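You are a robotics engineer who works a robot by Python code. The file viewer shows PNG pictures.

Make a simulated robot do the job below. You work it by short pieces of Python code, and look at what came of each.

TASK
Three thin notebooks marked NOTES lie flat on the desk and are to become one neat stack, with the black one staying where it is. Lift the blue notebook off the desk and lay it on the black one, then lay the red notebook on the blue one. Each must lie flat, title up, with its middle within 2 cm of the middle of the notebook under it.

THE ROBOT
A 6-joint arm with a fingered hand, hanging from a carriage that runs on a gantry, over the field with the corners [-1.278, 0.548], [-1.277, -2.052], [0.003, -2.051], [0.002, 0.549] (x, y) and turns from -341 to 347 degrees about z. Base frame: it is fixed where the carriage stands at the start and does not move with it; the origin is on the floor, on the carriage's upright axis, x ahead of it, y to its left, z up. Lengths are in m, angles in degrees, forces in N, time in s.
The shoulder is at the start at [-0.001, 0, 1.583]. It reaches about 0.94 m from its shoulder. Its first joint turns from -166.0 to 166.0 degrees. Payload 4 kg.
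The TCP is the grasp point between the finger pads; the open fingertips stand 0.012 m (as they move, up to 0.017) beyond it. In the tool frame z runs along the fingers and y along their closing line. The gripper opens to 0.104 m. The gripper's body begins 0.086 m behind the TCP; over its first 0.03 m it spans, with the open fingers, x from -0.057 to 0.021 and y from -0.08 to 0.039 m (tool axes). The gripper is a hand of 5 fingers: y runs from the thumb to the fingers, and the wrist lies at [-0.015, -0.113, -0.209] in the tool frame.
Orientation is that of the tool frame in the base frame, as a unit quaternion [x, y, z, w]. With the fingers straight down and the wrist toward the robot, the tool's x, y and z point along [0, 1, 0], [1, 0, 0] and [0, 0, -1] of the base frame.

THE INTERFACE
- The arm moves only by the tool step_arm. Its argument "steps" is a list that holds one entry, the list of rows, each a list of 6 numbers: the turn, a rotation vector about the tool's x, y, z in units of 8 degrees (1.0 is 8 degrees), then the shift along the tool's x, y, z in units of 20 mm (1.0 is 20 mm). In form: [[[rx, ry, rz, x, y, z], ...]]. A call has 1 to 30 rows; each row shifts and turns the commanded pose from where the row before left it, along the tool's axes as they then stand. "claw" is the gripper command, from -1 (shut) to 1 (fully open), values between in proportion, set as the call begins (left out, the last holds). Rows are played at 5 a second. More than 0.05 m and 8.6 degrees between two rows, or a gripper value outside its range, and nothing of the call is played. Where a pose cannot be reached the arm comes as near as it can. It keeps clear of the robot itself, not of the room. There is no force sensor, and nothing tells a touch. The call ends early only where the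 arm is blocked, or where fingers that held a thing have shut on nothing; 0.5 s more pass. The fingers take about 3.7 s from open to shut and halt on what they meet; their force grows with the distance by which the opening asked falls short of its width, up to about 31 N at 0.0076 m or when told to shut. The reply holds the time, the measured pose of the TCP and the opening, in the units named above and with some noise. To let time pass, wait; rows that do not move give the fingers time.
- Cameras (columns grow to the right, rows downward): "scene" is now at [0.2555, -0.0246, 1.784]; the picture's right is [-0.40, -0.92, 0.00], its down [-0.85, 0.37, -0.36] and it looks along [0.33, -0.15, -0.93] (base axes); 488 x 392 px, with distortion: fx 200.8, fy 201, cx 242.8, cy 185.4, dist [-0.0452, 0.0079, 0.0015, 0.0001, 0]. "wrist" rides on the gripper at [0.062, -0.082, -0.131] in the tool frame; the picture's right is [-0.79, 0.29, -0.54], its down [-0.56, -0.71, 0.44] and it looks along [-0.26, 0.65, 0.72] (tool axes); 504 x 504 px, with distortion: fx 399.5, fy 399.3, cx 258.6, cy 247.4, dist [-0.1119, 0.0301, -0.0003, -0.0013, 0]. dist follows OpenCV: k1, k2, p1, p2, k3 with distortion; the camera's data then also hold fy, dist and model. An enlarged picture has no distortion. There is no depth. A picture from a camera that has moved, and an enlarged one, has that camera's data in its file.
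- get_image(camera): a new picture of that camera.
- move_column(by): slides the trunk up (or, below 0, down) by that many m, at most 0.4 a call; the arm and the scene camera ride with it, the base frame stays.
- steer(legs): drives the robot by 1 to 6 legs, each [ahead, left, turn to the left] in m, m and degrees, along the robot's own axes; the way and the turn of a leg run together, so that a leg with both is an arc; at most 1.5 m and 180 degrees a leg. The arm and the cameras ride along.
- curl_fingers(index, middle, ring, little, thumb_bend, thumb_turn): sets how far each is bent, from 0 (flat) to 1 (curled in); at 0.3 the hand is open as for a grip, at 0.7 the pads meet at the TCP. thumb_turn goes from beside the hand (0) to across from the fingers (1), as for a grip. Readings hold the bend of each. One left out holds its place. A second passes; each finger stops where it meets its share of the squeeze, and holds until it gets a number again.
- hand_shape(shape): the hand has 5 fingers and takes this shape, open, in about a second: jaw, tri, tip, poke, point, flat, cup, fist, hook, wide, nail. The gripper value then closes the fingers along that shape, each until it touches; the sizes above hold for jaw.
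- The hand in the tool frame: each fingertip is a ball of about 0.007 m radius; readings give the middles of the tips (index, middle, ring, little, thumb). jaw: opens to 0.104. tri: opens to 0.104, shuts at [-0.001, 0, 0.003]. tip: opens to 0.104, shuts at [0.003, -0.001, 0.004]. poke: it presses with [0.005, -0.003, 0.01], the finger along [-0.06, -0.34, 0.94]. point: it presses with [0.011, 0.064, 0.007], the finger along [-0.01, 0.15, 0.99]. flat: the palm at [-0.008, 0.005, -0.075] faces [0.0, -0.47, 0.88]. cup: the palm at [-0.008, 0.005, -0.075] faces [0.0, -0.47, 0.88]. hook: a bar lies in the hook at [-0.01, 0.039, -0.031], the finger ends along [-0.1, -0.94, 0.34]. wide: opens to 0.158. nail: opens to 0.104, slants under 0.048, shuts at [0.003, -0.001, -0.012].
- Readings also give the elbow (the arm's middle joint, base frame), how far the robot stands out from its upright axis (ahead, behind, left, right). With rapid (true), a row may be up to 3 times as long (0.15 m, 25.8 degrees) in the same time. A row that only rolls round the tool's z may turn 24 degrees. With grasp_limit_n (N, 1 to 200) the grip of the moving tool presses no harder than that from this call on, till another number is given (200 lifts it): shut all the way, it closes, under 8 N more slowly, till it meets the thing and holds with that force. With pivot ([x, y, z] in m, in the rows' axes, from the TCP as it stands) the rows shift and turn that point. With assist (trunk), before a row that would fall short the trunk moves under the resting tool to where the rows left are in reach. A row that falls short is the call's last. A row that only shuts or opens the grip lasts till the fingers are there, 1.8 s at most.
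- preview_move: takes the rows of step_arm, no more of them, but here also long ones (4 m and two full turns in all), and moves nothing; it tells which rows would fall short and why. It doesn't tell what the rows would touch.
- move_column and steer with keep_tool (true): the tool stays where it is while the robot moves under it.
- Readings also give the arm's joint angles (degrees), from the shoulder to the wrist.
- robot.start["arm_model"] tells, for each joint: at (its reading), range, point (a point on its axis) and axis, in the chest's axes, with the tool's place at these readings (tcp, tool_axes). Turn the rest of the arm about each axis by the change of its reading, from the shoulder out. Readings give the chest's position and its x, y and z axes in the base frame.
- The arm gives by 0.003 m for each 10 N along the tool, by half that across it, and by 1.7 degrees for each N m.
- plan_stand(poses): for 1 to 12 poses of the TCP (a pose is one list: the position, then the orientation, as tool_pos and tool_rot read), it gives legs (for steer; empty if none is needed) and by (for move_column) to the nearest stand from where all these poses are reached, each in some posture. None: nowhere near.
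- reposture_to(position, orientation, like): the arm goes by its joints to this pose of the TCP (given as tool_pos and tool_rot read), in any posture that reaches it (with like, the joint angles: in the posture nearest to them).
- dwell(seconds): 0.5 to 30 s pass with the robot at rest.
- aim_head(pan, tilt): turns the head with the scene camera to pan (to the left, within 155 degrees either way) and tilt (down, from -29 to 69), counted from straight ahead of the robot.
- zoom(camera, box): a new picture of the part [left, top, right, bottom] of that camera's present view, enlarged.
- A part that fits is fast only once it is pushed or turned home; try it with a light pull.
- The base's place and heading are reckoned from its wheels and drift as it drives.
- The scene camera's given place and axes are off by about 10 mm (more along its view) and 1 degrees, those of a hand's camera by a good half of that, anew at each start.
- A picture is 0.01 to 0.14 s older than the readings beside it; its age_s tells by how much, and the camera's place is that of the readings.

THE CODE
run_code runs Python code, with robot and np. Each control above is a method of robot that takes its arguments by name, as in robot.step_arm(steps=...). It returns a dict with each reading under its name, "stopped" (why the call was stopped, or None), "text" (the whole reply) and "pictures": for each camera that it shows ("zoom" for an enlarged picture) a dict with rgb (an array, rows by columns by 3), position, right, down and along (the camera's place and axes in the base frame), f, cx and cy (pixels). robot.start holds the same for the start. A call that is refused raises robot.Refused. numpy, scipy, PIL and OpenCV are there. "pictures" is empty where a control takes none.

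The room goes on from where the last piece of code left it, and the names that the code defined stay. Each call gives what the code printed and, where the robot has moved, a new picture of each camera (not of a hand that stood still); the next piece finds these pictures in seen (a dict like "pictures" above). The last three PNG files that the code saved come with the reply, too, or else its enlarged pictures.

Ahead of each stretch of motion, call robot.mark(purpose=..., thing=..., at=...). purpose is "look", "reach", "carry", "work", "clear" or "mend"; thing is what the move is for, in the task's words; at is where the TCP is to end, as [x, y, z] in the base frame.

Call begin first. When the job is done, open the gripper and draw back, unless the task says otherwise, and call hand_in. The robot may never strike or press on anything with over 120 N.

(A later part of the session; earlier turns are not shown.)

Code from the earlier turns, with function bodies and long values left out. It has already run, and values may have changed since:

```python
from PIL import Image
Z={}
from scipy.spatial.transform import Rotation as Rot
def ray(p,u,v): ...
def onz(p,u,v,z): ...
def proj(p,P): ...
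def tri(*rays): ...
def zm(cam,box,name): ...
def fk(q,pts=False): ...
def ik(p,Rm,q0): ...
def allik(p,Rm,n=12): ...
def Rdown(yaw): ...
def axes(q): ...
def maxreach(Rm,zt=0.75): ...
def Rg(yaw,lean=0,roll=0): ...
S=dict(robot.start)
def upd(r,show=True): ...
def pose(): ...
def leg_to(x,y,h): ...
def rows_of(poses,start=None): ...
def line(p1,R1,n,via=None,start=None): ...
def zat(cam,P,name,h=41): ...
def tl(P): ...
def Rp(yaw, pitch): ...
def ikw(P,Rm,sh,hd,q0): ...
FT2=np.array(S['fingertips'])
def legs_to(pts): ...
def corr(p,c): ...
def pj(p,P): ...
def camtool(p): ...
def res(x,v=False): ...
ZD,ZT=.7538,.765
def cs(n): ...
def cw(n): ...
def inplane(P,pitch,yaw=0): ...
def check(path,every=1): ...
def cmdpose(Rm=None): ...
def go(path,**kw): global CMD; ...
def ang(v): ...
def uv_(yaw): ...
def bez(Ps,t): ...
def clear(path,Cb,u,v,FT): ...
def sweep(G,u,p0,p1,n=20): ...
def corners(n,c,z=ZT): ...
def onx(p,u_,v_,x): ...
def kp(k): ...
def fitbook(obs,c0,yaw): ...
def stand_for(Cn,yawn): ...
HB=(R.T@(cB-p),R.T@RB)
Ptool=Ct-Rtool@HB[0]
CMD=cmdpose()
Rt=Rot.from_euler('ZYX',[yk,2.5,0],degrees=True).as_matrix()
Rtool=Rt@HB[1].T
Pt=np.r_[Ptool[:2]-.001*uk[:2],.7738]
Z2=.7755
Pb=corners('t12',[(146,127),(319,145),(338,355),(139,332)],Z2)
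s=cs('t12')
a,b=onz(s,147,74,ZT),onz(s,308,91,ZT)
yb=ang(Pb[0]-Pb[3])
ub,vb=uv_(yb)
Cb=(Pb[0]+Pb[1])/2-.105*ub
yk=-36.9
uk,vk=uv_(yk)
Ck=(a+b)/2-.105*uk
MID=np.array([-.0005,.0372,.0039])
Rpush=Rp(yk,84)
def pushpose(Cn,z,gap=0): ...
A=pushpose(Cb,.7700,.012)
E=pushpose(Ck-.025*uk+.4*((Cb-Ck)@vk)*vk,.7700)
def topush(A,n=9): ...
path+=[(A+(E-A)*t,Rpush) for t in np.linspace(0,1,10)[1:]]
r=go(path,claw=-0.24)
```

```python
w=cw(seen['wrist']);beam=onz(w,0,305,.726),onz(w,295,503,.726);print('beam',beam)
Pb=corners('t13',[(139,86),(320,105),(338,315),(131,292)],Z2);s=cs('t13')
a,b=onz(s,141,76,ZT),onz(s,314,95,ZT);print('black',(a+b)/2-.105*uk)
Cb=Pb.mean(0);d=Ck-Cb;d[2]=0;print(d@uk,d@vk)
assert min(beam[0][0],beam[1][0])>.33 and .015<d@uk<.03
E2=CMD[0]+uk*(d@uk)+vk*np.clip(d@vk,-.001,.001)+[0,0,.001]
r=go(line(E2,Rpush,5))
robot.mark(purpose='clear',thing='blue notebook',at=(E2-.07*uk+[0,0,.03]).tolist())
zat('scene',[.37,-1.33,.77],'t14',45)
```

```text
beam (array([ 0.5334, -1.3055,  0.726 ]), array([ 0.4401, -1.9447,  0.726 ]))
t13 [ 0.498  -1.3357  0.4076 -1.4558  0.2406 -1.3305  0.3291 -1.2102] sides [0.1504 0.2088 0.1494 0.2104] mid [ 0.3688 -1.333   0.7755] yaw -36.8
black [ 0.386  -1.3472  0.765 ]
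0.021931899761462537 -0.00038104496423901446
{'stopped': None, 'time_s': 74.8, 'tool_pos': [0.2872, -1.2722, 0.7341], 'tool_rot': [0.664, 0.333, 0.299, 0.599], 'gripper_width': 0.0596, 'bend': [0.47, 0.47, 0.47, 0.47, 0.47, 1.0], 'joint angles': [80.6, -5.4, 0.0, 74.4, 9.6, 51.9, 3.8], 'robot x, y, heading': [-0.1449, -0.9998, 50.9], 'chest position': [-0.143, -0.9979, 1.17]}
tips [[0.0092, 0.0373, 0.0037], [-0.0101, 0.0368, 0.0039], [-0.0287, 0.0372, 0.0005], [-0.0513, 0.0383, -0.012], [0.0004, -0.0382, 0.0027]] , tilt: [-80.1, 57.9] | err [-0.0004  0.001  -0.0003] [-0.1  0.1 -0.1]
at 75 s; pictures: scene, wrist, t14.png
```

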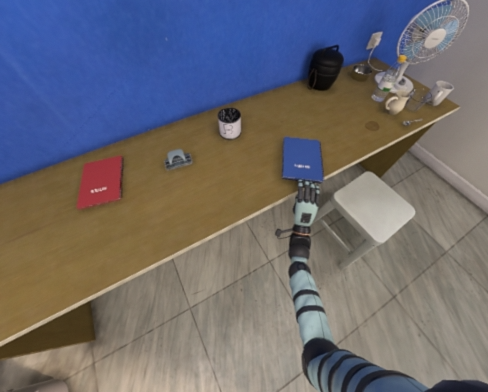

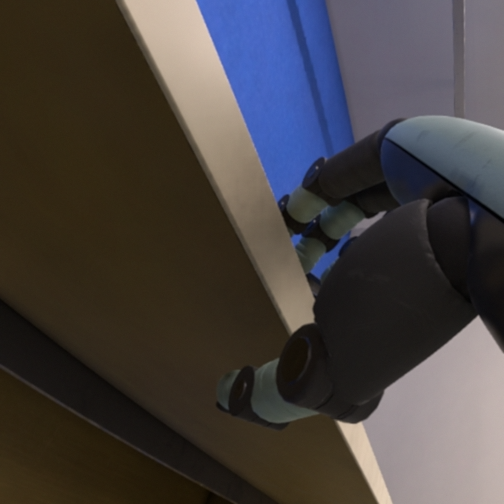

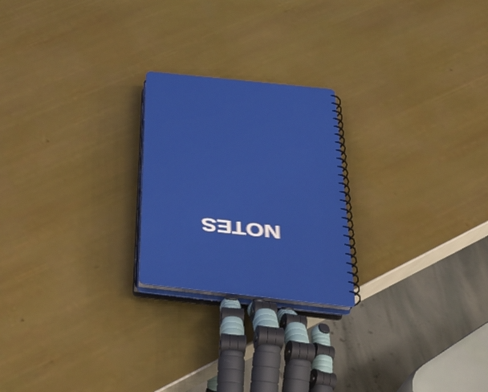

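```python
Pb=corners('t14',[(146,70),(335,90),(355,307),(138,284)],Z2);CBLUE=Pb.mean(0)
yr=-12.6;ur,vr=uv_(yr);Cr=np.array([.670,-.615,ZT])
robot.mark(purpose='clear',thing='blue notebook',at=[.29,-1.30,.86])
sh=np.array(S['chest position']);Pend=np.r_[(sh+.53*uk+.015*vk)[:2],.86]
path=[]
for t in np.linspace(0,1,15)[1:]:
    t=.5*t+.5*(3*t*t-2*t**3)
    a=bez([np.r_[CMD[0],84],np.r_[CMD[0]-.09*uk,84],np.r_[CMD[0]-.13*uk+[0,0,.04],70],np.r_[Pend-.10*uk+[0,0,.01],42],np.r_[Pend,22]],t)
    path.append((a[:3],Rp(yk,a[3])))
check(path,3);cl=clear(path,Ck,uk,vk,FT2);print(cl,clear(path,CBLUE,uk,vk,FT2));th=np.array([P+Rm@FT2[4] for P,Rm in path]);print(th[:,[0,2]].T)
t=robot.preview_move(steps=[rows_of(path,CMD)])['text'];print(t)
assert t.startswith('every') and cl[2:].min()>.012 and not any((x>.255)&(.71<z<.79) for x,_,z in th)
r=go(path)
robot.mark(purpose='reach',thing='red notebook',at=[.75,-.628,.767])
st=Cr-.010*vr-ur*((Cr[0]+.003)/ur[0]);print(st)
r=upd(robot.steer(legs=[leg_to(st[0],st[1]-.002,S['robot x, y, heading'][2]+yr-yk)]));print(r['text'][-50:])
zat('scene',[.67,-.613,.765],'t15',48)
```

```text
t14 [ 0.5145 -1.3493  0.4238 -1.4691  0.2559 -1.3441  0.3442 -1.2229] sides [0.1502 0.2094 0.1499 0.2121] mid [ 0.3846 -1.3464  0.7755] yaw -36.6
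0 [ 0.2756 -1.2642  0.7349] [80. -8.  0. 77. 11. 51.  4.] 0.0
3 [ 0.2329 -1.2335  0.7487] [ 77. -19.   0.  92.  13.  42.   4.] 0.0
6 [ 0.2113 -1.2251  0.7912] [ 79. -28.   0. 117.   9.  12.   0.] 0.0
9 [ 0.2315 -1.2531  0.8411] [ 85. -18.   0. 135.   3. -38.  -1.] 0.0
12 [ 0.2767 -1.2939  0.8606] [ 88.   4.   0. 131.   0. -72.  -0.] 0.0
13 [ 0.2898 -1.3041  0.86  ] [ 88.   9.   0. 127.   0. -77.  -0.] 0.0
[0.0176 0.0348 0.0526 0.0689 0.0822 0.0917 0.0973 0.0999 0.1005 0.1002
 0.0962 0.0887 0.0817 0.076 ] [0.0155 0.0328 0.0501 0.0657 0.0781 0.0864 0.0908 0.0921 0.0914 0.0901
 0.0892 0.0803 0.0722 0.0658]
[[0.2748 0.2603 0.2447 0.2296 0.2164 0.2064 0.2004 0.1992 0.2029 0.2111
  0.2227 0.2365 0.2505 0.2628]
 [0.697  0.699  0.7034 0.7111 0.7226 0.7377 0.7558 0.7757 0.7954 0.8131
  0.8272 0.8366 0.8416 0.843 ]]
every row is in reach
fingertips at the last pose, as now bent (base frame): [[0.324, -1.318, 0.87], [0.313, -1.333, 0.87], [0.301, -1.348, 0.873], [0.284, -1.363, 0.885], [0.263, -1.284, 0.842]]
{'stopped': None, 'time_s': 78.1, 'tool_pos': [0.2902, -1.3042, 0.8592], 'tool_rot': [0.878, 0.438, 0.086, 0.172], 'gripper_width': 0.0595, 'bend': [0.47, 0.47, 0.47, 0.47, 0.47, 1.0], 'joint angles': [87.0, 8.5, 0.0, 127.3, 2.5, -76.6, -2.0], 'robot x, y, heading': [-0.145, -0.9998, 50.9], 'chest position': [-0.143, -0.9978, 1.17]}
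tips [[0.0092, 0.0373, 0.0037], [-0.0102, 0.0377, 0.004], [-0.0287, 0.0372, 0.0005], [-0.0513, 0.0383, -0.012], [0.0004, -0.0382, 0.0027]] , tilt: [-80.1, 57.9] | err [ 0.0004 -0.0001 -0.0008] [-0.2 -0.   0.1]
[-0.0052 -0.4743  0.765 ]
{'stopped': None, 'time_s': 81.5, 'tool_pos': [0.5203, -0.5693, 0.8592], 'tool_rot': [0.765, 0.614, 0.122, 0.151], 'gripper_width': 0.0595, 'bend': [0.47, 0.47, 0.47, 0.47, 0.47, 1.0], 'joint angles': [87.0, 8.4, 0.0, 127.2, 2.5, -76.3, -2.0], 'robot x, y, heading': [-0.0031, -0.4691, 75.1], 'chest position': [0.0005, -0.4711, 1.1709]}
[0.0, -0.0001, 1.0]]
head pan, tilt: [-80.1, 57.9]
at 81 s; pictures: scene, wrist, t15.png
```

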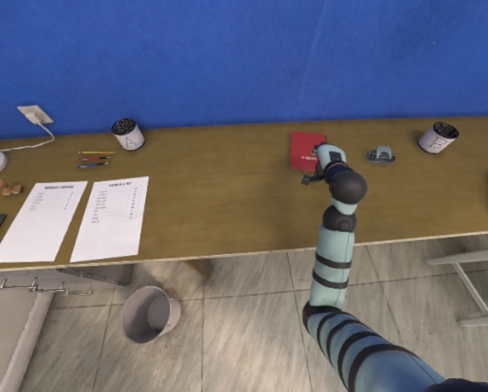

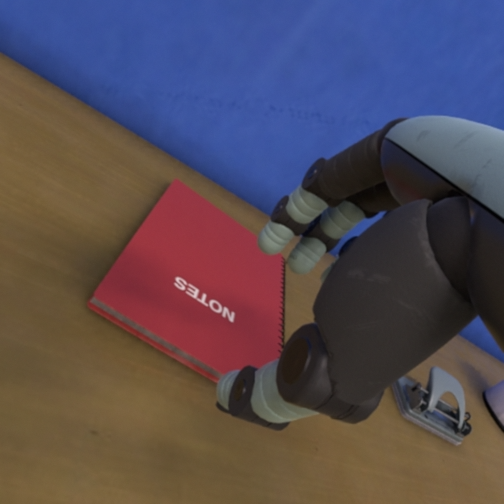

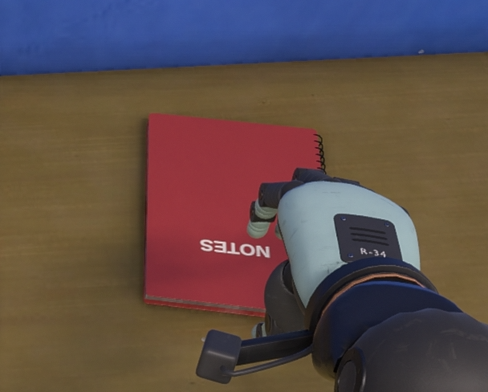

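```python
s=cs('t15');FL,FR,NL=onz(s,149,112,ZT),onz(s,317,128,ZT),onz(s,145,294,ZT);print(FL,FR,NL,ang(FL-NL),'wall',onz(s,200,67,ZD))
w=cw(seen['wrist']);print(onz(w,175,178,ZT),onz(w,92,296,ZT))
Cr=(FR+NL)/2;yr=ang(FL-NL);ur,vr=uv_(yr);print(Cr)
r=upd(robot.curl_fingers(thumb_bend=0.0,thumb_turn=0.0));print(r['fingertips'])
CMD=cmdpose(Rp(yk+S['robot x, y, heading'][2]-50.9,22));print(CMD[0],np.degrees(Rot.from_matrix(CMD[1].T@pose()[1]).as_rotvec()))
```

```text
[ 0.7891 -0.5637  0.765 ] [ 0.7579 -0.7097  0.765 ] [ 0.5855 -0.5178  0.765 ] -12.69085555624507 wall [ 0.858  -0.6299  0.7538]
[ 0.7812 -0.5627  0.765 ] [ 0.5802 -0.5183  0.765 ]
[ 0.6717 -0.6137  0.765 ]
{'stopped': None, 'time_s': 82.7, 'tool_pos': [0.5203, -0.569, 0.8593], 'tool_rot': [0.765, 0.614, 0.122, 0.151], 'gripper_width': 0.1098, 'bend': [0.47, 0.47, 0.47, 0.47, 0.02, 0.6], 'joint angles': [87.0, 8.4, 0.0, 127.2, 2.5, -76.4, -2.0], 'robot x, y, heading': [-0.0031, -0.4687, 75.1], 'chest position': [0.0005, -0.4708, 1.1709]}
[[0.0092, 0.0373, 0.0037], [-0.0102, 0.0377, 0.004], [-0.0287, 0.0372, 0.0005], [-0.0513, 0.0383, -0.012], [0.0551, -0.0779, -0.0197]]
[ 0.5203 -0.5696  0.8596] [-0.3882  0.147  -0.1734]
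at 83 s; pictures: scene, wrist
```

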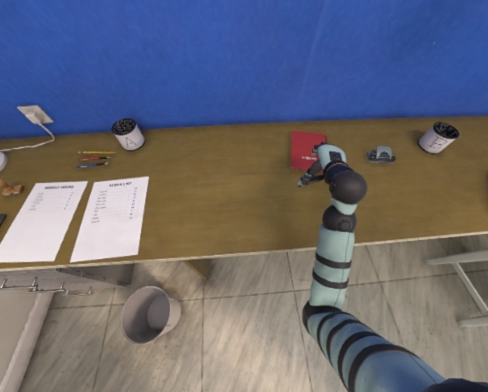

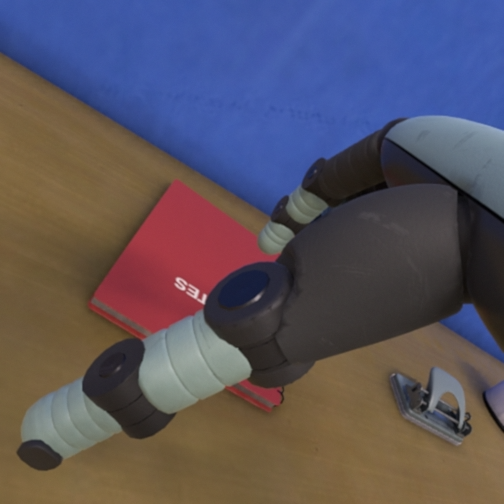

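```python
HK=np.array([-.006,.0375,.004])
def hookpose(T,pt):
    yw=yr
    for i in range(4):
        P=T-Rp(yw,pt)@HK;yw=inplane(P,pt,yw)
    return T-Rp(yw,pt)@HK,Rp(yw,pt)
T0_=np.r_[(Cr+ur*(.105+.007+.007))[:2],.7605]
Ts=CMD[0]+CMD[1]@HK
path=[]
for t in np.linspace(0,1,13)[1:]:
    t=.5*t+.5*(3*t*t-2*t**3)
    a=bez([np.r_[Ts,22],np.r_[T0_+[0,0,.06],-3],np.r_[T0_+[0,0,.016],-5]],t);path.append(hookpose(a[:3],a[3]))
path+=[hookpose(T0_+[0,0,d],-5) for d in(.009,.004,0)]
check(path,3);t=robot.preview_move(steps=[rows_of(path,CMD)])['text'];print(t);cl=clear(path,Cr,ur,vr,FT2[:4]);print(cl)
assert t.startswith('every') and cl.min()>.003
r=go(path)
zat('scene',[.69,-.613,.765],'t16',48)
```

```text
0 [ 0.5433 -0.5753  0.8561] [ 88.  13.   0. 122.   0. -79.  -0.] 0.0
3 [ 0.6368 -0.5978  0.8391] [ 88.  30.   0.  97.   0. -80.  -0.] 0.0
6 [ 0.7158 -0.6169  0.8161] [ 88.  47.   0.  64.   0. -74.   0.] 0.0
9 [ 0.7495 -0.625   0.7939] [ 88.  59.   0.  39.   0. -64.   0.] 0.0
12 [ 0.753  -0.6259  0.7768] [ 88.  62.   0.  30.   0. -59.   0.] 0.0
14 [ 0.753  -0.6259  0.7678] [ 88.  62.   0.  27.   0. -57.   0.] 0.0
every row is in reach
fingertips at the last pose, as now bent (base frame): [[0.791, -0.624, 0.762], [0.788, -0.643, 0.762], [0.783, -0.661, 0.766], [0.781, -0.683, 0.778], [0.692, -0.555, 0.795]]
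[0.0917 0.0849 0.0769 0.068  0.0585 0.0488 0.0392 0.0301 0.0218 0.0163
 0.0125 0.0097 0.0061 0.0054 0.0054]
{'stopped': None, 'time_s': 86.9, 'tool_pos': [0.7531, -0.6256, 0.7684], 'tool_rot': [0.78, 0.625, -0.024, -0.032], 'gripper_width': 0.1439, 'bend': [0.47, 0.47, 0.47, 0.47, 0.0, 0.0], 'joint angles': [88.1, 61.4, 0.0, 28.5, -0.5, -57.5, 0.4], 'robot x, y, heading': [-0.0031, -0.4687, 75.1], 'chest position': [0.0005, -0.4709, 1.1708]}
tips [[0.0092, 0.0373, 0.0037], [-0.0102, 0.0377, 0.004], [-0.0287, 0.0372, 0.0005], [-0.0513, 0.0383, -0.012], [0.1067, -0.046, -0.0896]] , tilt: [-80.1, 57.9] | err [0.0001 0.0003 0.0006] [-0.4  0.1 -0.2]
at 87 s; pictures: scene, wrist, t16.png
```

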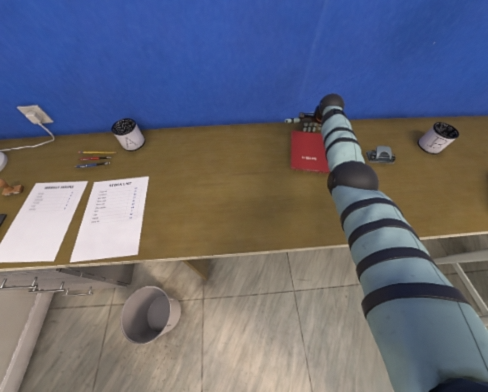

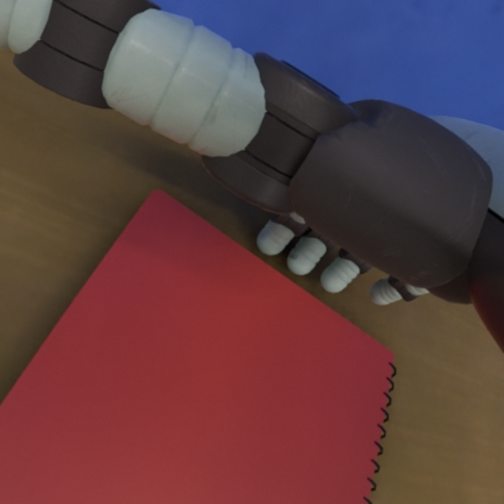

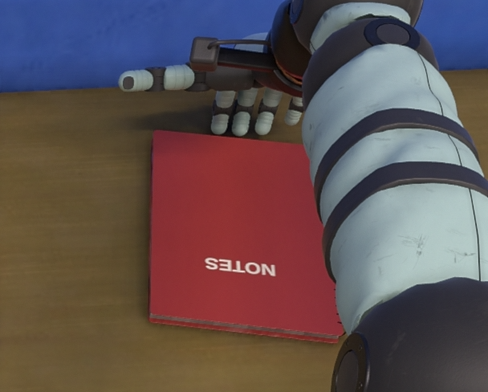

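```python
w=cw(seen['wrist']);a,b=onz(w,157,186,ZT),onz(w,397,354,ZT);M=(a+b)/2;print(a,b,np.linalg.norm(a-b),ang(a-b)-90,(T0_-M)@ur,(T0_-M)@vr)
D=(Cr[0]-.320)/ur[0]+.007;print(D)
def pt_of(d): return np.interp(d,[0,.08,.2,.37],[-5,-2,6,23])
def ease(n): t=np.linspace(0,1,n+1)[1:];return .5*t+.5*(3*t*t-2*t**3)
D1=.25
path=[hookpose(T0_-ur*d,pt_of(d)) for d in np.r_[.004,.009,.009+(D1-.009)*ease(16)]]
rest=[hookpose(T0_-ur*d,pt_of(d)) for d in D1+(D-D1)*ease(9)]
check(path+rest,3);t=robot.preview_move(steps=[rows_of(path+rest,CMD)])['text'];print(t)
assert t.startswith('every') and abs((T0_-M)@vr)<.005
robot.mark(purpose='work',thing='red notebook',at=rest[-1][0].tolist())
r=go(path)
zat('scene',Cr-ur*.24,'t17',52)
```

```text
[ 0.7878 -0.5654  0.765 ] [ 0.7559 -0.7098  0.765 ] 0.14794218290288266 -12.455873331822303 0.015996555555152458 0.0012762905403827217
0.36749432026580425
0 [ 0.7491 -0.625   0.7677] [ 88.  60.   0.  32.   0. -59.   0.] 0.0
3 [ 0.7244 -0.6194  0.767 ] [ 88.  51.   0.  50.   0. -67.   0.] 0.0
6 [ 0.6799 -0.6094  0.7659] [ 88.  40.   0.  70.   0. -75.   0.] 0.0
9 [ 0.6261 -0.5973  0.7636] [ 88.  29.   0.  88.   0. -78.  -0.] 0.0
12 [ 0.5724 -0.5852  0.7612] [ 88.  18.   0. 102.   0. -79.  -0.] 0.0
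15 [ 0.5282 -0.5752  0.7586] [ 88.   9.   0. 113.   0. -76.  -0.] 0.0
18 [ 0.5003 -0.5689  0.7567] [ 88.   4.   0. 119.   0. -73.  -0.] 0.0
21 [ 0.4596 -0.5598  0.754 ] [ 88.  -5.   0. 126.   0. -67.  -0.] 0.0
24 [ 0.415  -0.5497  0.751 ] [ 88. -16.   0. 132.   0. -58.  -0.] 0.0
26 [ 0.3954 -0.5453  0.7497] [ 88. -21.   0. 134.   0. -53.  -0.] 0.0
every row is in reach
fingertips at the last pose, as now bent (base frame): [[0.433, -0.544, 0.76], [0.429, -0.563, 0.76], [0.423, -0.581, 0.763], [0.414, -0.602, 0.775], [0.342, -0.424, 0.813]]
{'stopped': None, 'time_s': 90.9, 'tool_pos': [0.5091, -0.5702, 0.7574], 'tool_rot': [0.776, 0.623, 0.063, 0.079], 'gripper_width': 0.144, 'bend': [0.47, 0.47, 0.46, 0.47, 0.0, 0.0], 'joint angles': [88.5, 5.2, 0.0, 116.8, -1.9, -73.4, 1.2], 'robot x, y, heading': [-0.0031, -0.4687, 75.1], 'chest position': [0.0006, -0.4709, 1.1708]}
tips [[0.0092, 0.0373, 0.0037], [-0.0109, 0.037, 0.0037], [-0.0287, 0.0379, 0.0001], [-0.0513, 0.0383, -0.012], [0.1067, -0.046, -0.0896]] , tilt: [-80.1, 57.9] | err [0.0005 0.0006 0.0001] [-0.6  0.  -0.3]
at 91 s; pictures: scene, wrist, t17.png
```

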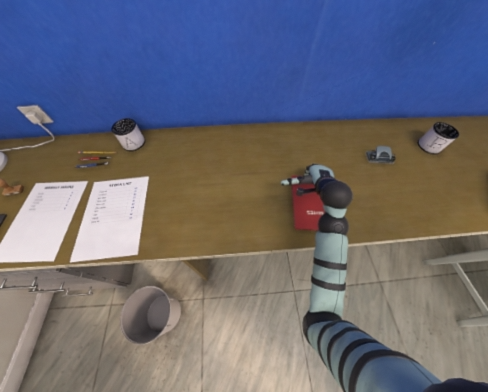

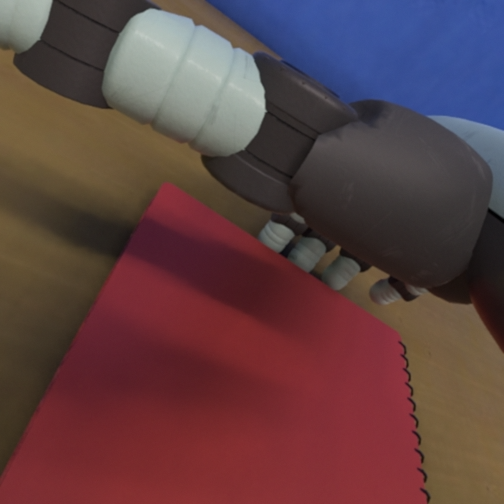

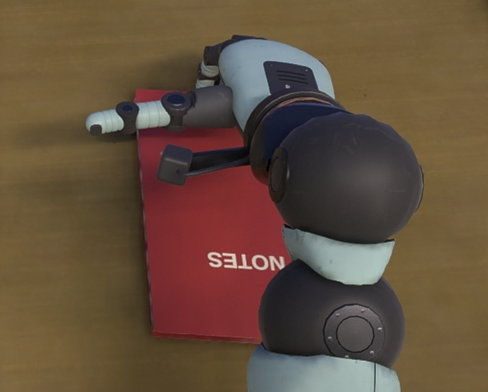

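```python
w=cw(seen['wrist']);a,b=onz(w,166,179,ZT),onz(w,401,334,ZT);FL,NL=onz(cs('t17'),136,89,ZT),onz(cs('t17'),154,333,ZT)
y1=ang(FL-NL);u1,v1=uv_(y1);C1=(FL+NL)/2-.0745*v1;print(a,b,ang(a-b)-90,FL,NL,y1,C1)
assert abs(y1-yr)<6
D=D1+(C1[0]-.3205)/ur[0];print(D)
def pt2(d): return np.interp(d,[D1,D],[pt_of(D1),18])
rest=[hookpose(T0_-ur*d+[0,0,.0005],pt2(d)) for d in D1+(D-D1)*ease(10)];check(rest,3)
r=go(rest)
zat('scene',[.32,-.54,.765],'t18',55)
Te=T0_-ur*D
robot.mark(purpose='reach',thing='red notebook',at=[.243,-.535,.76])
path=[hookpose(Te+ur*a_+[0,0,h],pt) for a_,h,pt in[(.004,.002,18),(.007,.014,19),(.006,.036,22),(.002,.06,26),(0,.08,30),(0,.09,32)]];check(path,2)
t=robot.preview_move(steps=[rows_of(path,CMD)])['text'];print(t)
if t.startswith('every'): r=go(path,claw=-0.24)
```

```text
[ 0.5462 -0.5128  0.765 ] [ 0.5246 -0.6598  0.765 ] -8.354311051796287 [ 0.5469 -0.5117  0.765 ] [ 0.3387 -0.4812  0.765 ] -8.346883082768533 [ 0.432  -0.5702  0.765 ]
0.3642942416083947
0 [ 0.5015 -0.5692  0.7575] [ 88.   4.   0. 118.   0. -74.  -0.] 0.0
3 [ 0.4668 -0.5614  0.756 ] [ 88.  -3.   0. 125.   0. -71.  -0.] 0.0
6 [ 0.4263 -0.5522  0.7544] [ 88. -11.   0. 131.   0. -67.  -0.] 0.0
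9 [ 0.3977 -0.5458  0.7532] [ 88. -17.   0. 135.   0. -63.  -0.] 0.0
{'stopped': None, 'time_s': 93.4, 'tool_pos': [0.399, -0.5466, 0.7513], 'tool_rot': [0.771, 0.617, 0.101, 0.125], 'gripper_width': 0.144, 'bend': [0.47, 0.47, 0.46, 0.47, 0.0, 0.0], 'joint angles': [88.9, -17.0, 0.0, 134.1, -1.8, -61.8, 1.1], 'robot x, y, heading': [-0.0031, -0.4687, 75.1], 'chest position': [0.0008, -0.4709, 1.1708]}
tips [[0.0092, 0.0373, 0.0037], [-0.0109, 0.037, 0.0037], [-0.0287, 0.0379, 0.0001], [-0.0513, 0.0383, -0.012], [0.1067, -0.046, -0.0896]] , tilt: [-80.1, 57.9] | err [ 0.0013 -0.0008 -0.0019] [-0.5  0.1 -0.1]
0 [ 0.4016 -0.5467  0.7547] [ 88. -16.   0. 134.   0. -63.  -0.] 0.0
2 [ 0.4042 -0.5473  0.7862] [ 88. -16.   0. 138.   0. -63.  -0.] 0.0
4 [ 0.4001 -0.5463  0.8252] [ 88. -19.   0. 142.   0. -56.  -0.] 0.0
5 [ 0.4006 -0.5465  0.834 ] [ 88. -20.   0. 143.   0. -54.  -0.] 0.0
every row is in reach
fingertips at the last pose, as now bent (base frame): [[0.435, -0.545, 0.849], [0.431, -0.564, 0.849], [0.426, -0.582, 0.853], [0.415, -0.602, 0.863], [0.338, -0.423, 0.884]]
{'stopped': None, 'time_s': 95.0, 'tool_pos': [0.4003, -0.5484, 0.8328], 'tool_rot': [0.75, 0.601, 0.175, 0.214], 'gripper_width': 0.0992, 'bend': [0.47, 0.47, 0.47, 0.47, 0.07, 0.97], 'joint angles': [91.1, -19.6, 0.0, 142.9, -5.6, -54.0, 3.6], 'robot x, y, heading': [-0.0031, -0.4687, 75.1], 'chest position': [0.0005, -0.4708, 1.1708]}
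tips [[0.0089, 0.0356, 0.0043], [-0.0107, 0.0377, 0.0049], [-0.0288, 0.0371, -0.0003], [-0.0513, 0.0383, -0.012], [0.0002, -0.0674, -0.0032]] , tilt: [-80.1, 57.9] | err [-0.0003 -0.0019 -0.0012] [-0.1  0.4 -0.1]
at 95 s; pictures: scene, wrist, t18.png
```

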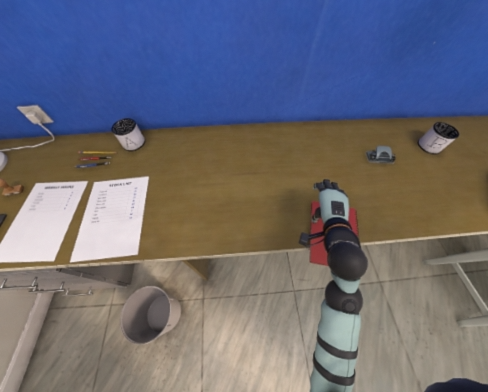

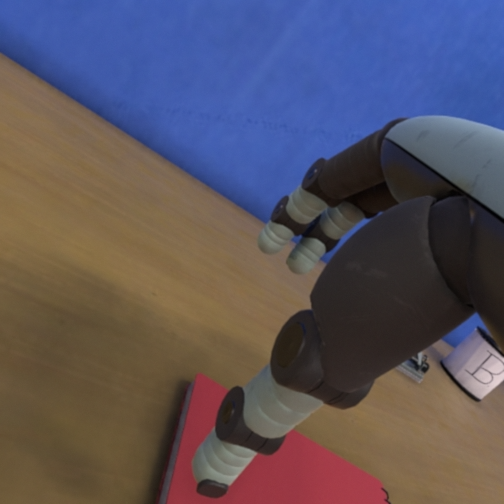

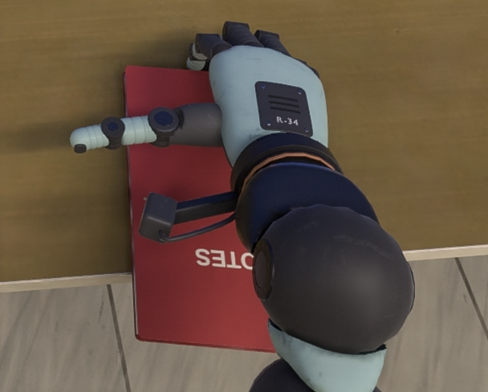

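```python
FL,NL=onz(cs('t18'),126,66,ZT),onz(cs('t18'),137,339,ZT);yb=ang(FL-NL);u,v=uv_(yb);Cb=(FL+NL)/2-.0745*v;print(FL,NL,yb,Cb)
G=Cb-u*(.105-.028)-v*.016;G[2]=.761;st=G-.015*v-u*.475;print(G,st)
r=upd(robot.steer(legs=legs_to([st[:2]-[0,.002]])));CMD=cmdpose(CMD[1]);print(CMD[0],r['fingertips'])
zat('scene',[.31,-.545,.765],'t19',50)
```

```text
[ 0.4358 -0.4869  0.765 ] [ 0.2286 -0.4516  0.765 ] -9.686761452380582 [ 0.3197 -0.5427  0.765 ]
[ 0.2411 -0.5455  0.761 ] [-0.2297 -0.4804  0.761 ]
{'stopped': None, 'time_s': 98.1, 'tool_pos': [0.1768, -0.5631, 0.8339], 'tool_rot': [0.751, 0.6, 0.174, 0.215], 'gripper_width': 0.0592, 'bend': [0.47, 0.47, 0.47, 0.47, 0.48, 0.99], 'joint angles': [91.1, -19.6, 0.0, 142.9, -5.6, -54.1, 3.6], 'robot x, y, heading': [-0.2287, -0.4804, 74.8], 'chest position': [-0.2243, -0.4843, 1.1713]}
[ 0.1757 -0.562   0.8336] [[0.0083, 0.0365, 0.0039], [-0.01, 0.0366, 0.0035], [-0.0288, 0.0371, -0.0003], [-0.0513, 0.0383, -0.012], [0.0004, -0.038, 0.0033]]
at 98 s; pictures: scene, wrist, t19.png
```

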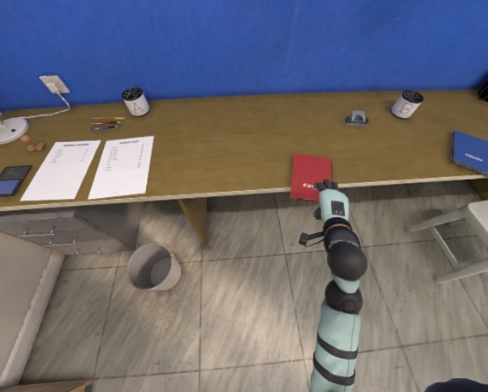

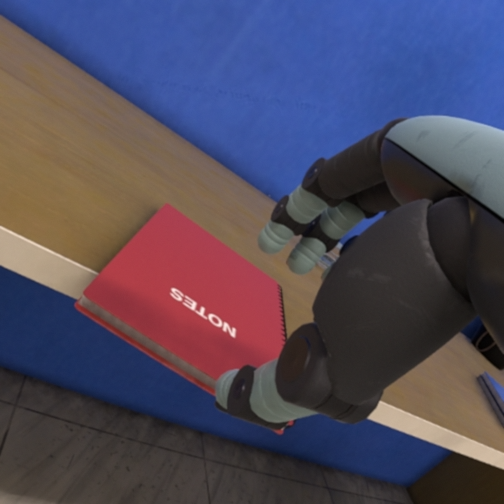

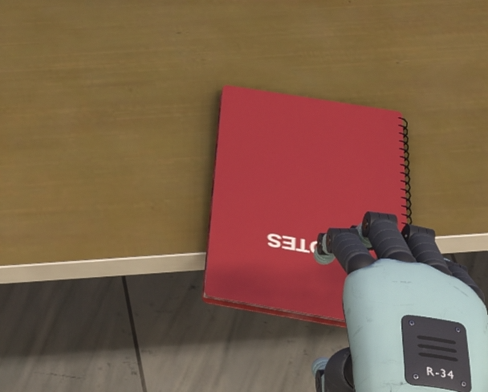

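```python
s=cs('t19');FL,FR,NL=onz(s,224,85,ZT),onz(s,403,112,ZT),onz(s,203,296,ZT);yb=ang(FL-NL);u,v=uv_(yb);Cb=(FR+NL)/2;print(Cb,yb,onz(s,100,260,ZD))
w=cw(seen['wrist']);print(NL,onz(w,81,293,ZT))
G=Cb-u*(.105-.028)-v*.016;G[2]=.761;print(G)
path=[]
for t in ease(16):
    a=bez([np.r_[CMD[0],32],np.r_[G-.075*u+[0,0,.03],68],np.r_[G-.07*u,96],np.r_[G-.03*u,96],np.r_[G,96]],t)
    path.append((a[:3],Rp(inplane(a[:3],a[3]),a[3])))
check(path,3);cl=clear(path,Cb,u,v,FT2);print(cl);t=robot.preview_move(steps=[rows_of(path,CMD)])['text'];print(t)
assert t.startswith('every') and cl.min()>.015
r=go(path)
w=cw(robot.get_image(camera='wrist')['pictures']['wrist']);Image.fromarray(w['rgb']).save('pre.png')
assert not r['stopped'] and np.linalg.norm(pose()[0]-G)<.004
r=go([CMD],claw=-1)
if S['gripper_width']>.013:r=go([CMD],claw=-1)
zat('scene',[.30,-.545,.765],'t20',52)
```

```text
[ 0.3113 -0.6048  0.765 ] -16.655363391822455 [ 0.2746 -0.4341  0.7538]
[ 0.2313 -0.5032  0.765 ] [ 0.2302 -0.5059  0.765 ]
[ 0.233  -0.5981  0.761 ]
0 [ 0.1737 -0.5641  0.8274] [ 88. -24.   0. 141.   0. -43.  -0.] 0.0
3 [ 0.169  -0.5713  0.8026] [ 89. -31.   0. 125.   0.   2.   0.] 0.0
6 [ 0.1742 -0.5784  0.7789] [ 90. -25.   0. 102.   0.  40.   0.] 0.0
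9 [ 0.1927 -0.5857  0.7653] [ 90. -15.   0.  84.   0.  61.   0.] 0.0
12 [ 0.2162 -0.5931  0.7613] [91. -9.  0. 75.  0. 67.  0.] 0.0
15 [ 0.233  -0.5981  0.761 ] [91. -7.  0. 72.  0. 67.  0.] 0.0
[0.0683 0.0621 0.0559 0.05   0.0443 0.0378 0.0317 0.0264 0.0222 0.02
 0.0202 0.0213 0.0219 0.0221 0.0222 0.0222]
every row is in reach
fingertips at the last pose, as now bent (base frame): [[0.236, -0.589, 0.798], [0.231, -0.608, 0.798], [0.222, -0.625, 0.798], [0.204, -0.643, 0.797], [0.24, -0.6, 0.724]]
{'stopped': None, 'time_s': 102.4, 'tool_pos': [0.2329, -0.597, 0.7615], 'tool_rot': [0.534, 0.403, 0.452, 0.59], 'gripper_width': 0.0591, 'bend': [0.47, 0.47, 0.47, 0.47, 0.48, 0.99], 'joint angles': [90.1, -6.4, 0.0, 72.4, 1.6, 67.0, 1.5], 'robot x, y, heading': [-0.227, -0.4827, 75.1], 'chest position': [-0.2246, -0.4843, 1.1713]}
tips [[0.0083, 0.0365, 0.0039], [-0.01, 0.0366, 0.0035], [-0.0288, 0.0371, -0.0003], [-0.0513, 0.0383, -0.012], [0.0004, -0.038, 0.0033]] , tilt: [-80.1, 57.9] | err [-0.0001  0.0011  0.0005] [-0.   0.3  0.4]
{'stopped': None, 'time_s': 105.3, 'tool_pos': [0.2331, -0.5971, 0.7612], 'tool_rot': [0.535, 0.404, 0.447, 0.592], 'gripper_width': 0.0042, 'bend': [0.7, 0.7, 0.7, 0.7, 0.63, 1.0], 'joint angles': [90.3, -6.5, 0.0, 72.5, 1.0, 66.8, 0.6], 'robot x, y, heading': [-0.2269, -0.4827, 75.1], 'chest position': [-0.2246, -0.4845, 1.1713]}
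tips [[0.006, 0.0064, 0.0041], [-0.0101, 0.0071, 0.0037], [-0.026, 0.007, 0.0011], [-0.0453, 0.0086, -0.0122], [0.0004, -0.0152, 0.0022]] , tilt: [-80.1, 57.9] | err [0.0001 0.001  0.0002] [ 0.2 -0.1 -0. ]
at 105 s; pictures: scene, wrist, pre.png, t20.png
```

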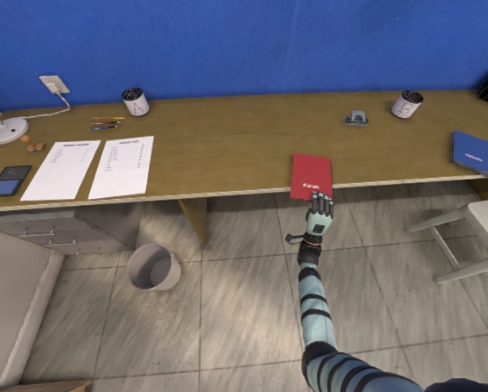

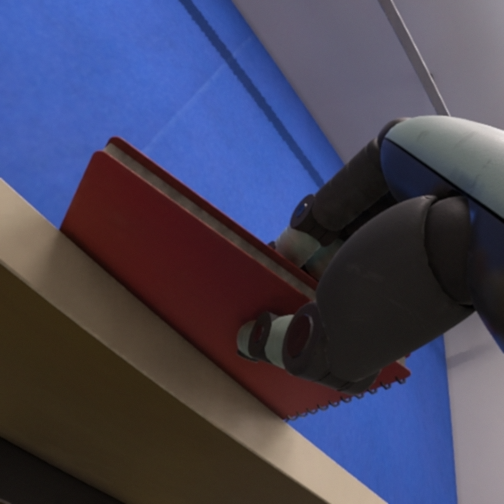

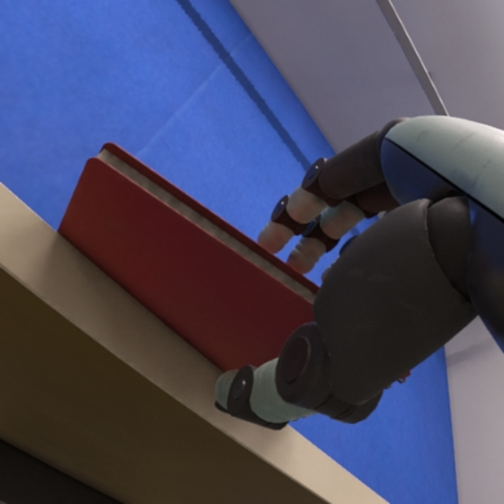

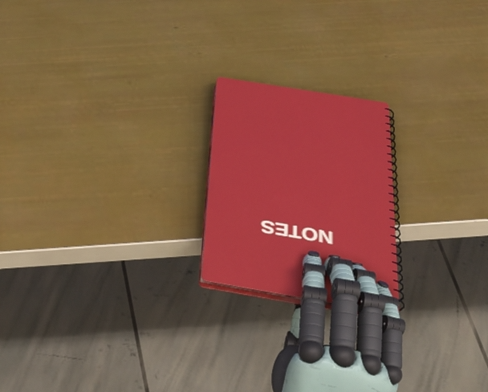

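```python
c95=dict(seen['scene']);c95.update({k:Z['t18'][k] for k in('position','right','down','along')});print('NL at 95 s',onz(cs(c95),309,261,ZT))
robot.mark(purpose='carry',thing='red notebook',at=[0.252,-1.265,0.784])
path=line(CMD[0]+[0,0,.065],CMD[1]@Rot.from_euler('x',-3,degrees=True).as_matrix(),8);check(path,10)
t=robot.preview_move(steps=[rows_of(path,CMD)])['text'];assert t.startswith('every')
r=go(path)
zat('scene',[.30,-.605,.82],'t21',52)
```

```text
NL at 95 s [ 0.235  -0.5007  0.765 ]
0 [ 0.2331 -0.5972  0.7666] [90. -7.  0. 74.  1. 66.  1.] 0.0
7 [ 0.233  -0.5981  0.826 ] [91. -9.  0. 86.  0. 60.  0.] 0.0
{'stopped': None, 'time_s': 107.4, 'tool_pos': [0.2309, -0.5986, 0.8243], 'tool_rot': [0.519, 0.39, 0.462, 0.605], 'gripper_width': 0.0034, 'bend': [0.68, 0.7, 0.71, 0.71, 0.64, 1.0], 'joint angles': [90.5, -9.3, 0.0, 85.4, 0.9, 59.9, 1.0], 'robot x, y, heading': [-0.227, -0.4827, 75.1], 'chest position': [-0.2248, -0.4844, 1.1713]}
tips [[0.0065, 0.0083, 0.0046], [-0.0101, 0.0071, 0.0037], [-0.0265, 0.005, -0.0006], [-0.044, 0.0064, -0.0115], [0.001, -0.0145, 0.002]] , tilt: [-80.1, 57.9] | err [-0.0021 -0.0005 -0.0017] [-0.1  0.1  0.5]
at 107 s; pictures: scene, wrist, t21.png
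```

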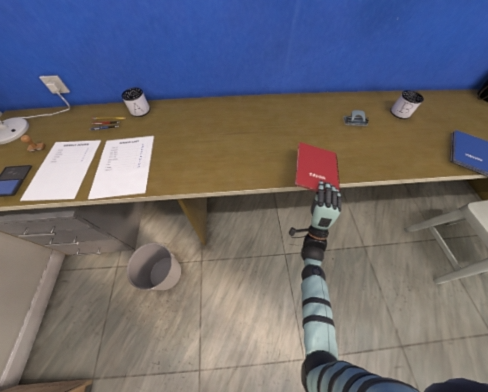

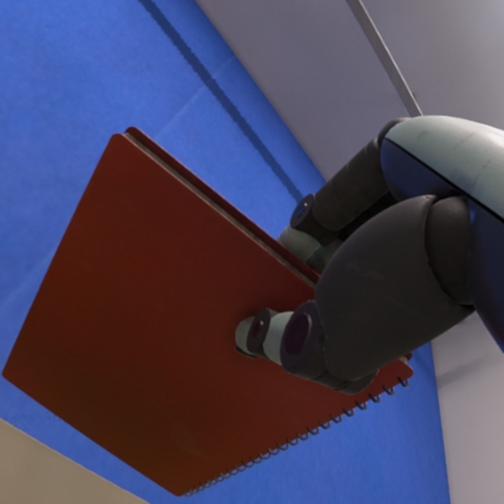

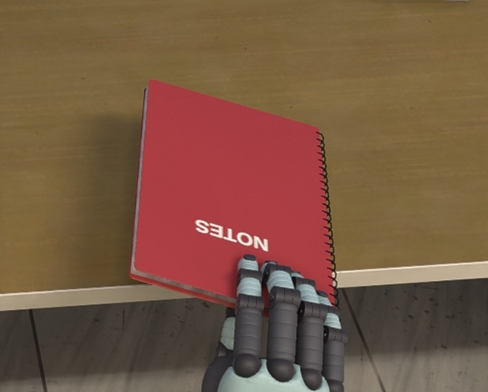

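```python
w=cw(seen['wrist']);s=cs('t21')
cB,RB=fitbook([(s,'FLt',150,79),(s,'FRt',319,128),(s,'NLt',134,269),(w,'NLt',132,125),(w,'NLb',114,132),(w,'FLb',1,374),(w,'FRb',178,497),(w,'NRb',413,374)],[.31,-.605,.82],-17)
p,R=pose();HB=(R.T@(cB-p),R.T@RB);print((p+np.array(S['fingertips'])@R.T-cB)@RB)
e=Rot.from_matrix(RB).as_euler('ZYX',degrees=True)
Rl=Rot.from_euler('ZYX',[e[0],3,0],degrees=True).as_matrix()@HB[1].T
for dv in(0,.01,.02,.03):
    for z in(.835,.784):
        q,er,_=ikw(np.r_[(CMD[0]+dv*v)[:2],z],Rl,np.array(S['chest position']),S['robot x, y, heading'][2],S['joint angles']);print(dv,z,q.round(0),round(er,4))
```

```text
mid [ 0.3098 -0.6081  0.8186] yaw,droop,roll [-17.4   5.4   9.1] res [ 0.1 -0.2  0.   0.6  0.6  0.6 -0.6  0.1  0.3  0.1  0.4  0.2 -0.6 -0.3
 -0.5 -0.4]
{'FLb': [0.4324, -0.5685, 0.8153], 'FRb': [0.3863, -0.7083, 0.792], 'NLb': [0.2329, -0.506, 0.8349], 'NRb': [0.1868, -0.6457, 0.8116]}
[[-0.0762 -0.0068  0.0088]
 [-0.0762 -0.0234  0.0099]
 [-0.0793 -0.0402  0.0094]
 [-0.0897 -0.058   0.0108]
 [-0.0728 -0.0156 -0.0129]]
0 0.835 [104.  -7.   0.  84. -31.  59. -23.] 0.0
0 0.784 [108.  -0.   0.  65. -54.  67. -44.] 0.0
0.01 0.835 [101.  -8.   0.  85. -27.  59. -21.] 0.0
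0.01 0.784 [105.  -1.   0.  67. -48.  68. -40.] 0.0
0.02 0.835 [ 98.  -8.   0.  85. -23.  59. -20.] 0.0
0.02 0.784 [102.  -2.   0.  68. -42.  68. -37.] 0.0
0.03 0.835 [ 95.  -8.   0.  86. -19.  60. -19.] 0.0
0.03 0.784 [ 99.  -3.   0.  70. -35.  69. -33.] 0.0
at 107 s; pictures: none, as the robot has not moved
```

```python
path=line(np.r_[(CMD[0]+.024*v)[:2],.832],Rl,6);t=robot.preview_move(steps=[rows_of(path,CMD)])['text'];assert t.startswith('every')
r=go(path)
tg=stand_for(CBLUE-.077*uk,yk);print(tg,leg_to(*tg))
assert S['fingertips'][4][1]<-.012
r=upd(robot.steer(legs=[leg_to(*tg)]));print(r['fingertips'],r['text'][-50:])
zat('scene',[.35,-1.32,.79],'t22',52)
```

```text
{'stopped': None, 'time_s': 109.1, 'tool_pos': [0.2406, -0.5744, 0.8327], 'tool_rot': [0.469, 0.429, 0.434, 0.639], 'gripper_width': 0.0033, 'bend': [0.68, 0.7, 0.7, 0.7, 0.63, 1.0], 'joint angles': [96.5, -7.6, 0.0, 84.4, -21.5, 60.2, -19.3], 'robot x, y, heading': [-0.227, -0.4827, 75.1], 'chest position': [-0.2256, -0.4838, 1.17]}
tips [[0.0069, 0.0075, 0.0037], [-0.0101, 0.0071, 0.0037], [-0.0261, 0.0063, -0.0004], [-0.0459, 0.0069, -0.0114], [-0.0005, -0.0146, 0.0016]] , tilt: [-80.1, 57.9] | err [0.0007 0.0007 0.0007] [-0.1  0.   0.6]
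(np.float64(-0.1567917747631007), np.float64(-1.0225566310424852), np.float64(55.41332333636973)) [-0.4631825408163052, -0.2911518709545852, -19.686676663630266]
{'stopped': None, 'time_s': 112.8, 'tool_pos': [0.2535, -1.2615, 0.8308], 'tool_rot': [0.535, 0.343, 0.319, 0.703], 'gripper_width': 0.0035, 'bend': [0.69, 0.7, 0.7, 0.7, 0.64, 1.0], 'joint angles': [96.5, -7.7, 0.0, 84.4, -21.4, 60.2, -19.3], 'robot x, y, heading': [-0.1502, -1.0211, 55.4], 'chest position': [-0.1534, -1.0189, 1.1713]}
[[0.0069, 0.0075, 0.0037], [-0.0101, 0.0071, 0.0037], [-0.0261, 0.007, 0.0001], [-0.0445, 0.0093, -0.0114], [-0.0005, -0.0146, 0.0016]] 0002, -0.0001, 1.0]]
head pan, tilt: [-80.1, 57.9]
at 113 s; pictures: scene, wrist, t22.png
```

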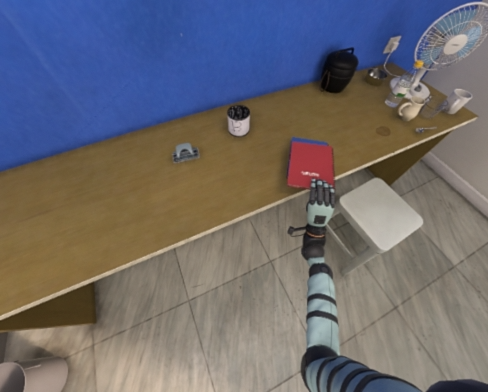

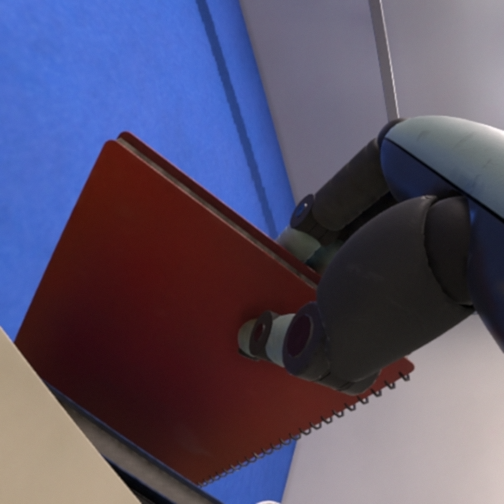

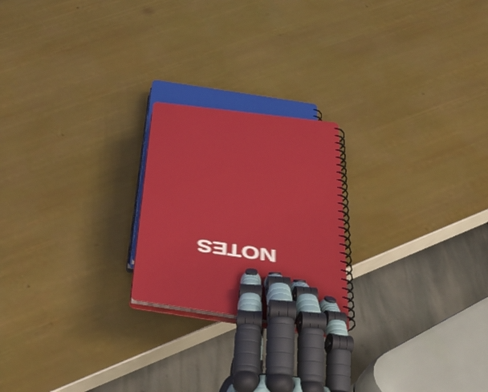

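```python
w=cw(seen['wrist']);s=cs('t22')
cB,RB=fitbook([(s,'FLt',155,101),(s,'FRt',339,124),(s,'NLt',131,299),(w,'NLt',125,129),(w,'NLb',109,137),(w,'NRb',416,368)],[.32,-1.3,.825],-37)
a,b=onz(s,153,80,Z2),onz(s,316,104,Z2);print(a,b,np.linalg.norm(a-b),ang(a-b)-90,'edge',onz(s,100,372,ZD),onz(s,450,224,ZD))
Cs=(a+b)/2-.105*uk;print('blue',Cs,CBLUE)
p,R=pose();HB=(R.T@(cB-p),R.T@RB)
Ct=np.r_[(Cs-.076*uk)[:2],.7805];Rt=Rot.from_euler('ZYX',[yk,2.5,0],degrees=True).as_matrix()
Rtool=Rt@HB[1].T;Pt=Ct-Rtool@HB[0]
Pt[2]+=.7690-(Pt+Rtool@np.array(S['fingertips'][4]))[2]
print(Pt,Pt+np.array(S['fingertips'])@Rtool.T)
CMD=cmdpose();print(CMD[0])
path=line(Pt+[0,0,.013],Rtool,6,via=Pt+[0,0,.035])+[(Pt+[0,0,d],Rtool) for d in(.009,.0055,.0025,0)];check(path,3);print(robot.preview_move(steps=[rows_of(path,CMD)])['text'])
```

```text
mid [ 0.3236 -1.2984  0.8262] yaw,droop,roll [-36.9   2.5  -2.3] res [ 0.2 -0.1  0.2  0.3  0.9  0.6 -0.2 -0.3  0.1 -0.2 -1.1 -0.1]
{'FLb': [0.4518, -1.3018, 0.8133], 'FRb': [0.3627, -1.421, 0.8194], 'NLb': [0.284, -1.1758, 0.8225], 'NRb': [0.1949, -1.2951, 0.8285]}
[ 0.5126 -1.3487  0.7755] [ 0.4254 -1.4685  0.7755] 0.14819069444064137 -36.03071472059613 edge [ 0.2748 -1.1582  0.7538] [ 0.276  -1.5071  0.7538]
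blue [ 0.385  -1.3455  0.7755] [ 0.3846 -1.3464  0.7755]
[ 0.2541 -1.263   0.7829] [[ 0.2602 -1.2579  0.7902]
 [ 0.2507 -1.2719  0.7915]
 [ 0.2387 -1.2831  0.7924]
 [ 0.2186 -1.2915  0.7942]
 [ 0.2567 -1.2671  0.769 ]]
[ 0.2536 -1.2621  0.832 ]
0 [ 0.2536 -1.2618  0.8276] [ 97.  -7.   0.  83. -22.  61. -19.] 0.0
3 [ 0.254  -1.2629  0.8081] [ 96.  -6.   0.  78. -21.  65. -19.] 0.0
6 [ 0.2541 -1.263   0.7919] [ 96.  -5.   0.  73. -23.  69. -21.] 0.0
9 [ 0.2541 -1.263   0.7829] [ 97.  -3.   0.  70. -28.  70. -25.] 0.0
every row is in reach
fingertips at the last pose, as now bent (base frame): [[0.26, -1.259, 0.791], [0.251, -1.272, 0.791], [0.239, -1.283, 0.792], [0.218, -1.291, 0.794], [0.257, -1.267, 0.769]]
at 113 s; pictures: scene, wrist
```

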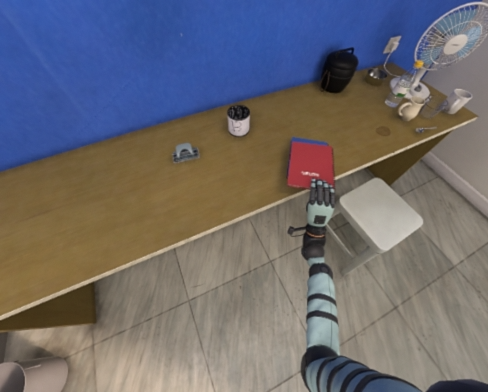

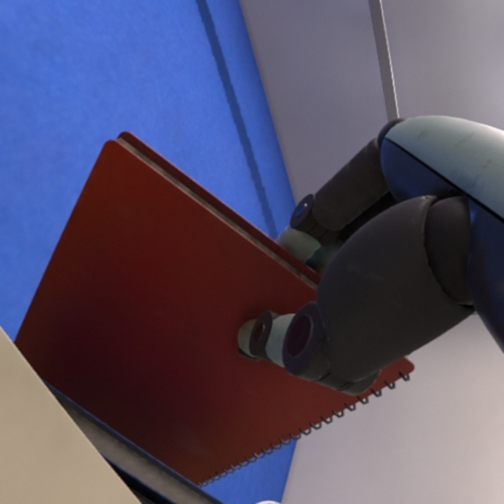

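```python
robot.mark(purpose='carry',thing='red notebook',at=Pt.tolist())
r=go(path)
if not r['stopped'] and np.linalg.norm(pose()[0]-Pt)<.004:
    robot.mark(purpose='clear',thing='red notebook',at=Pt.tolist())
    r=go([CMD],claw=-0.24)
zat('scene',[.35,-1.32,.78],'t23',52)
```

```text
{'stopped': None, 'time_s': 115.2, 'tool_pos': [0.2543, -1.2643, 0.7823], 'tool_rot': [0.54, 0.329, 0.332, 0.7], 'gripper_width': 0.0037, 'bend': [0.69, 0.7, 0.71, 0.7, 0.64, 1.0], 'joint angles': [97.3, -3.2, 0.0, 69.5, -28.8, 70.6, -25.7], 'robot x, y, heading': [-0.1503, -1.0212, 55.4], 'chest position': [-0.1532, -1.0189, 1.1714]}
tips [[0.0059, 0.0067, 0.0037], [-0.0101, 0.0071, 0.0037], [-0.0257, 0.0057, -0.0001], [-0.0451, 0.0089, -0.0132], [-0.0005, -0.0146, 0.0016]] , tilt: [-80.1, 57.9] | err [ 0.0002 -0.0013 -0.0006] [-0.4  0.2 -0. ]
{'stopped': None, 'time_s': 117.2, 'tool_pos': [0.2555, -1.2633, 0.7823], 'tool_rot': [0.54, 0.329, 0.332, 0.7], 'gripper_width': 0.0584, 'bend': [0.47, 0.47, 0.47, 0.47, 0.48, 1.0], 'joint angles': [97.0, -3.2, 0.0, 69.4, -28.4, 70.7, -25.5], 'robot x, y, heading': [-0.1502, -1.0212, 55.4], 'chest position': [-0.1531, -1.019, 1.1713]}
tips [[0.0092, 0.0368, 0.0038], [-0.0101, 0.0375, 0.0046], [-0.0289, 0.0373, 0.0003], [-0.051, 0.0379, -0.0123], [0.0, -0.0384, 0.003]] , tilt: [-80.1, 57.9] | err [ 0.0014 -0.0003 -0.0006] [-0.4  0.2 -0. ]
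at 117 s; pictures: scene, wrist, t23.png
```

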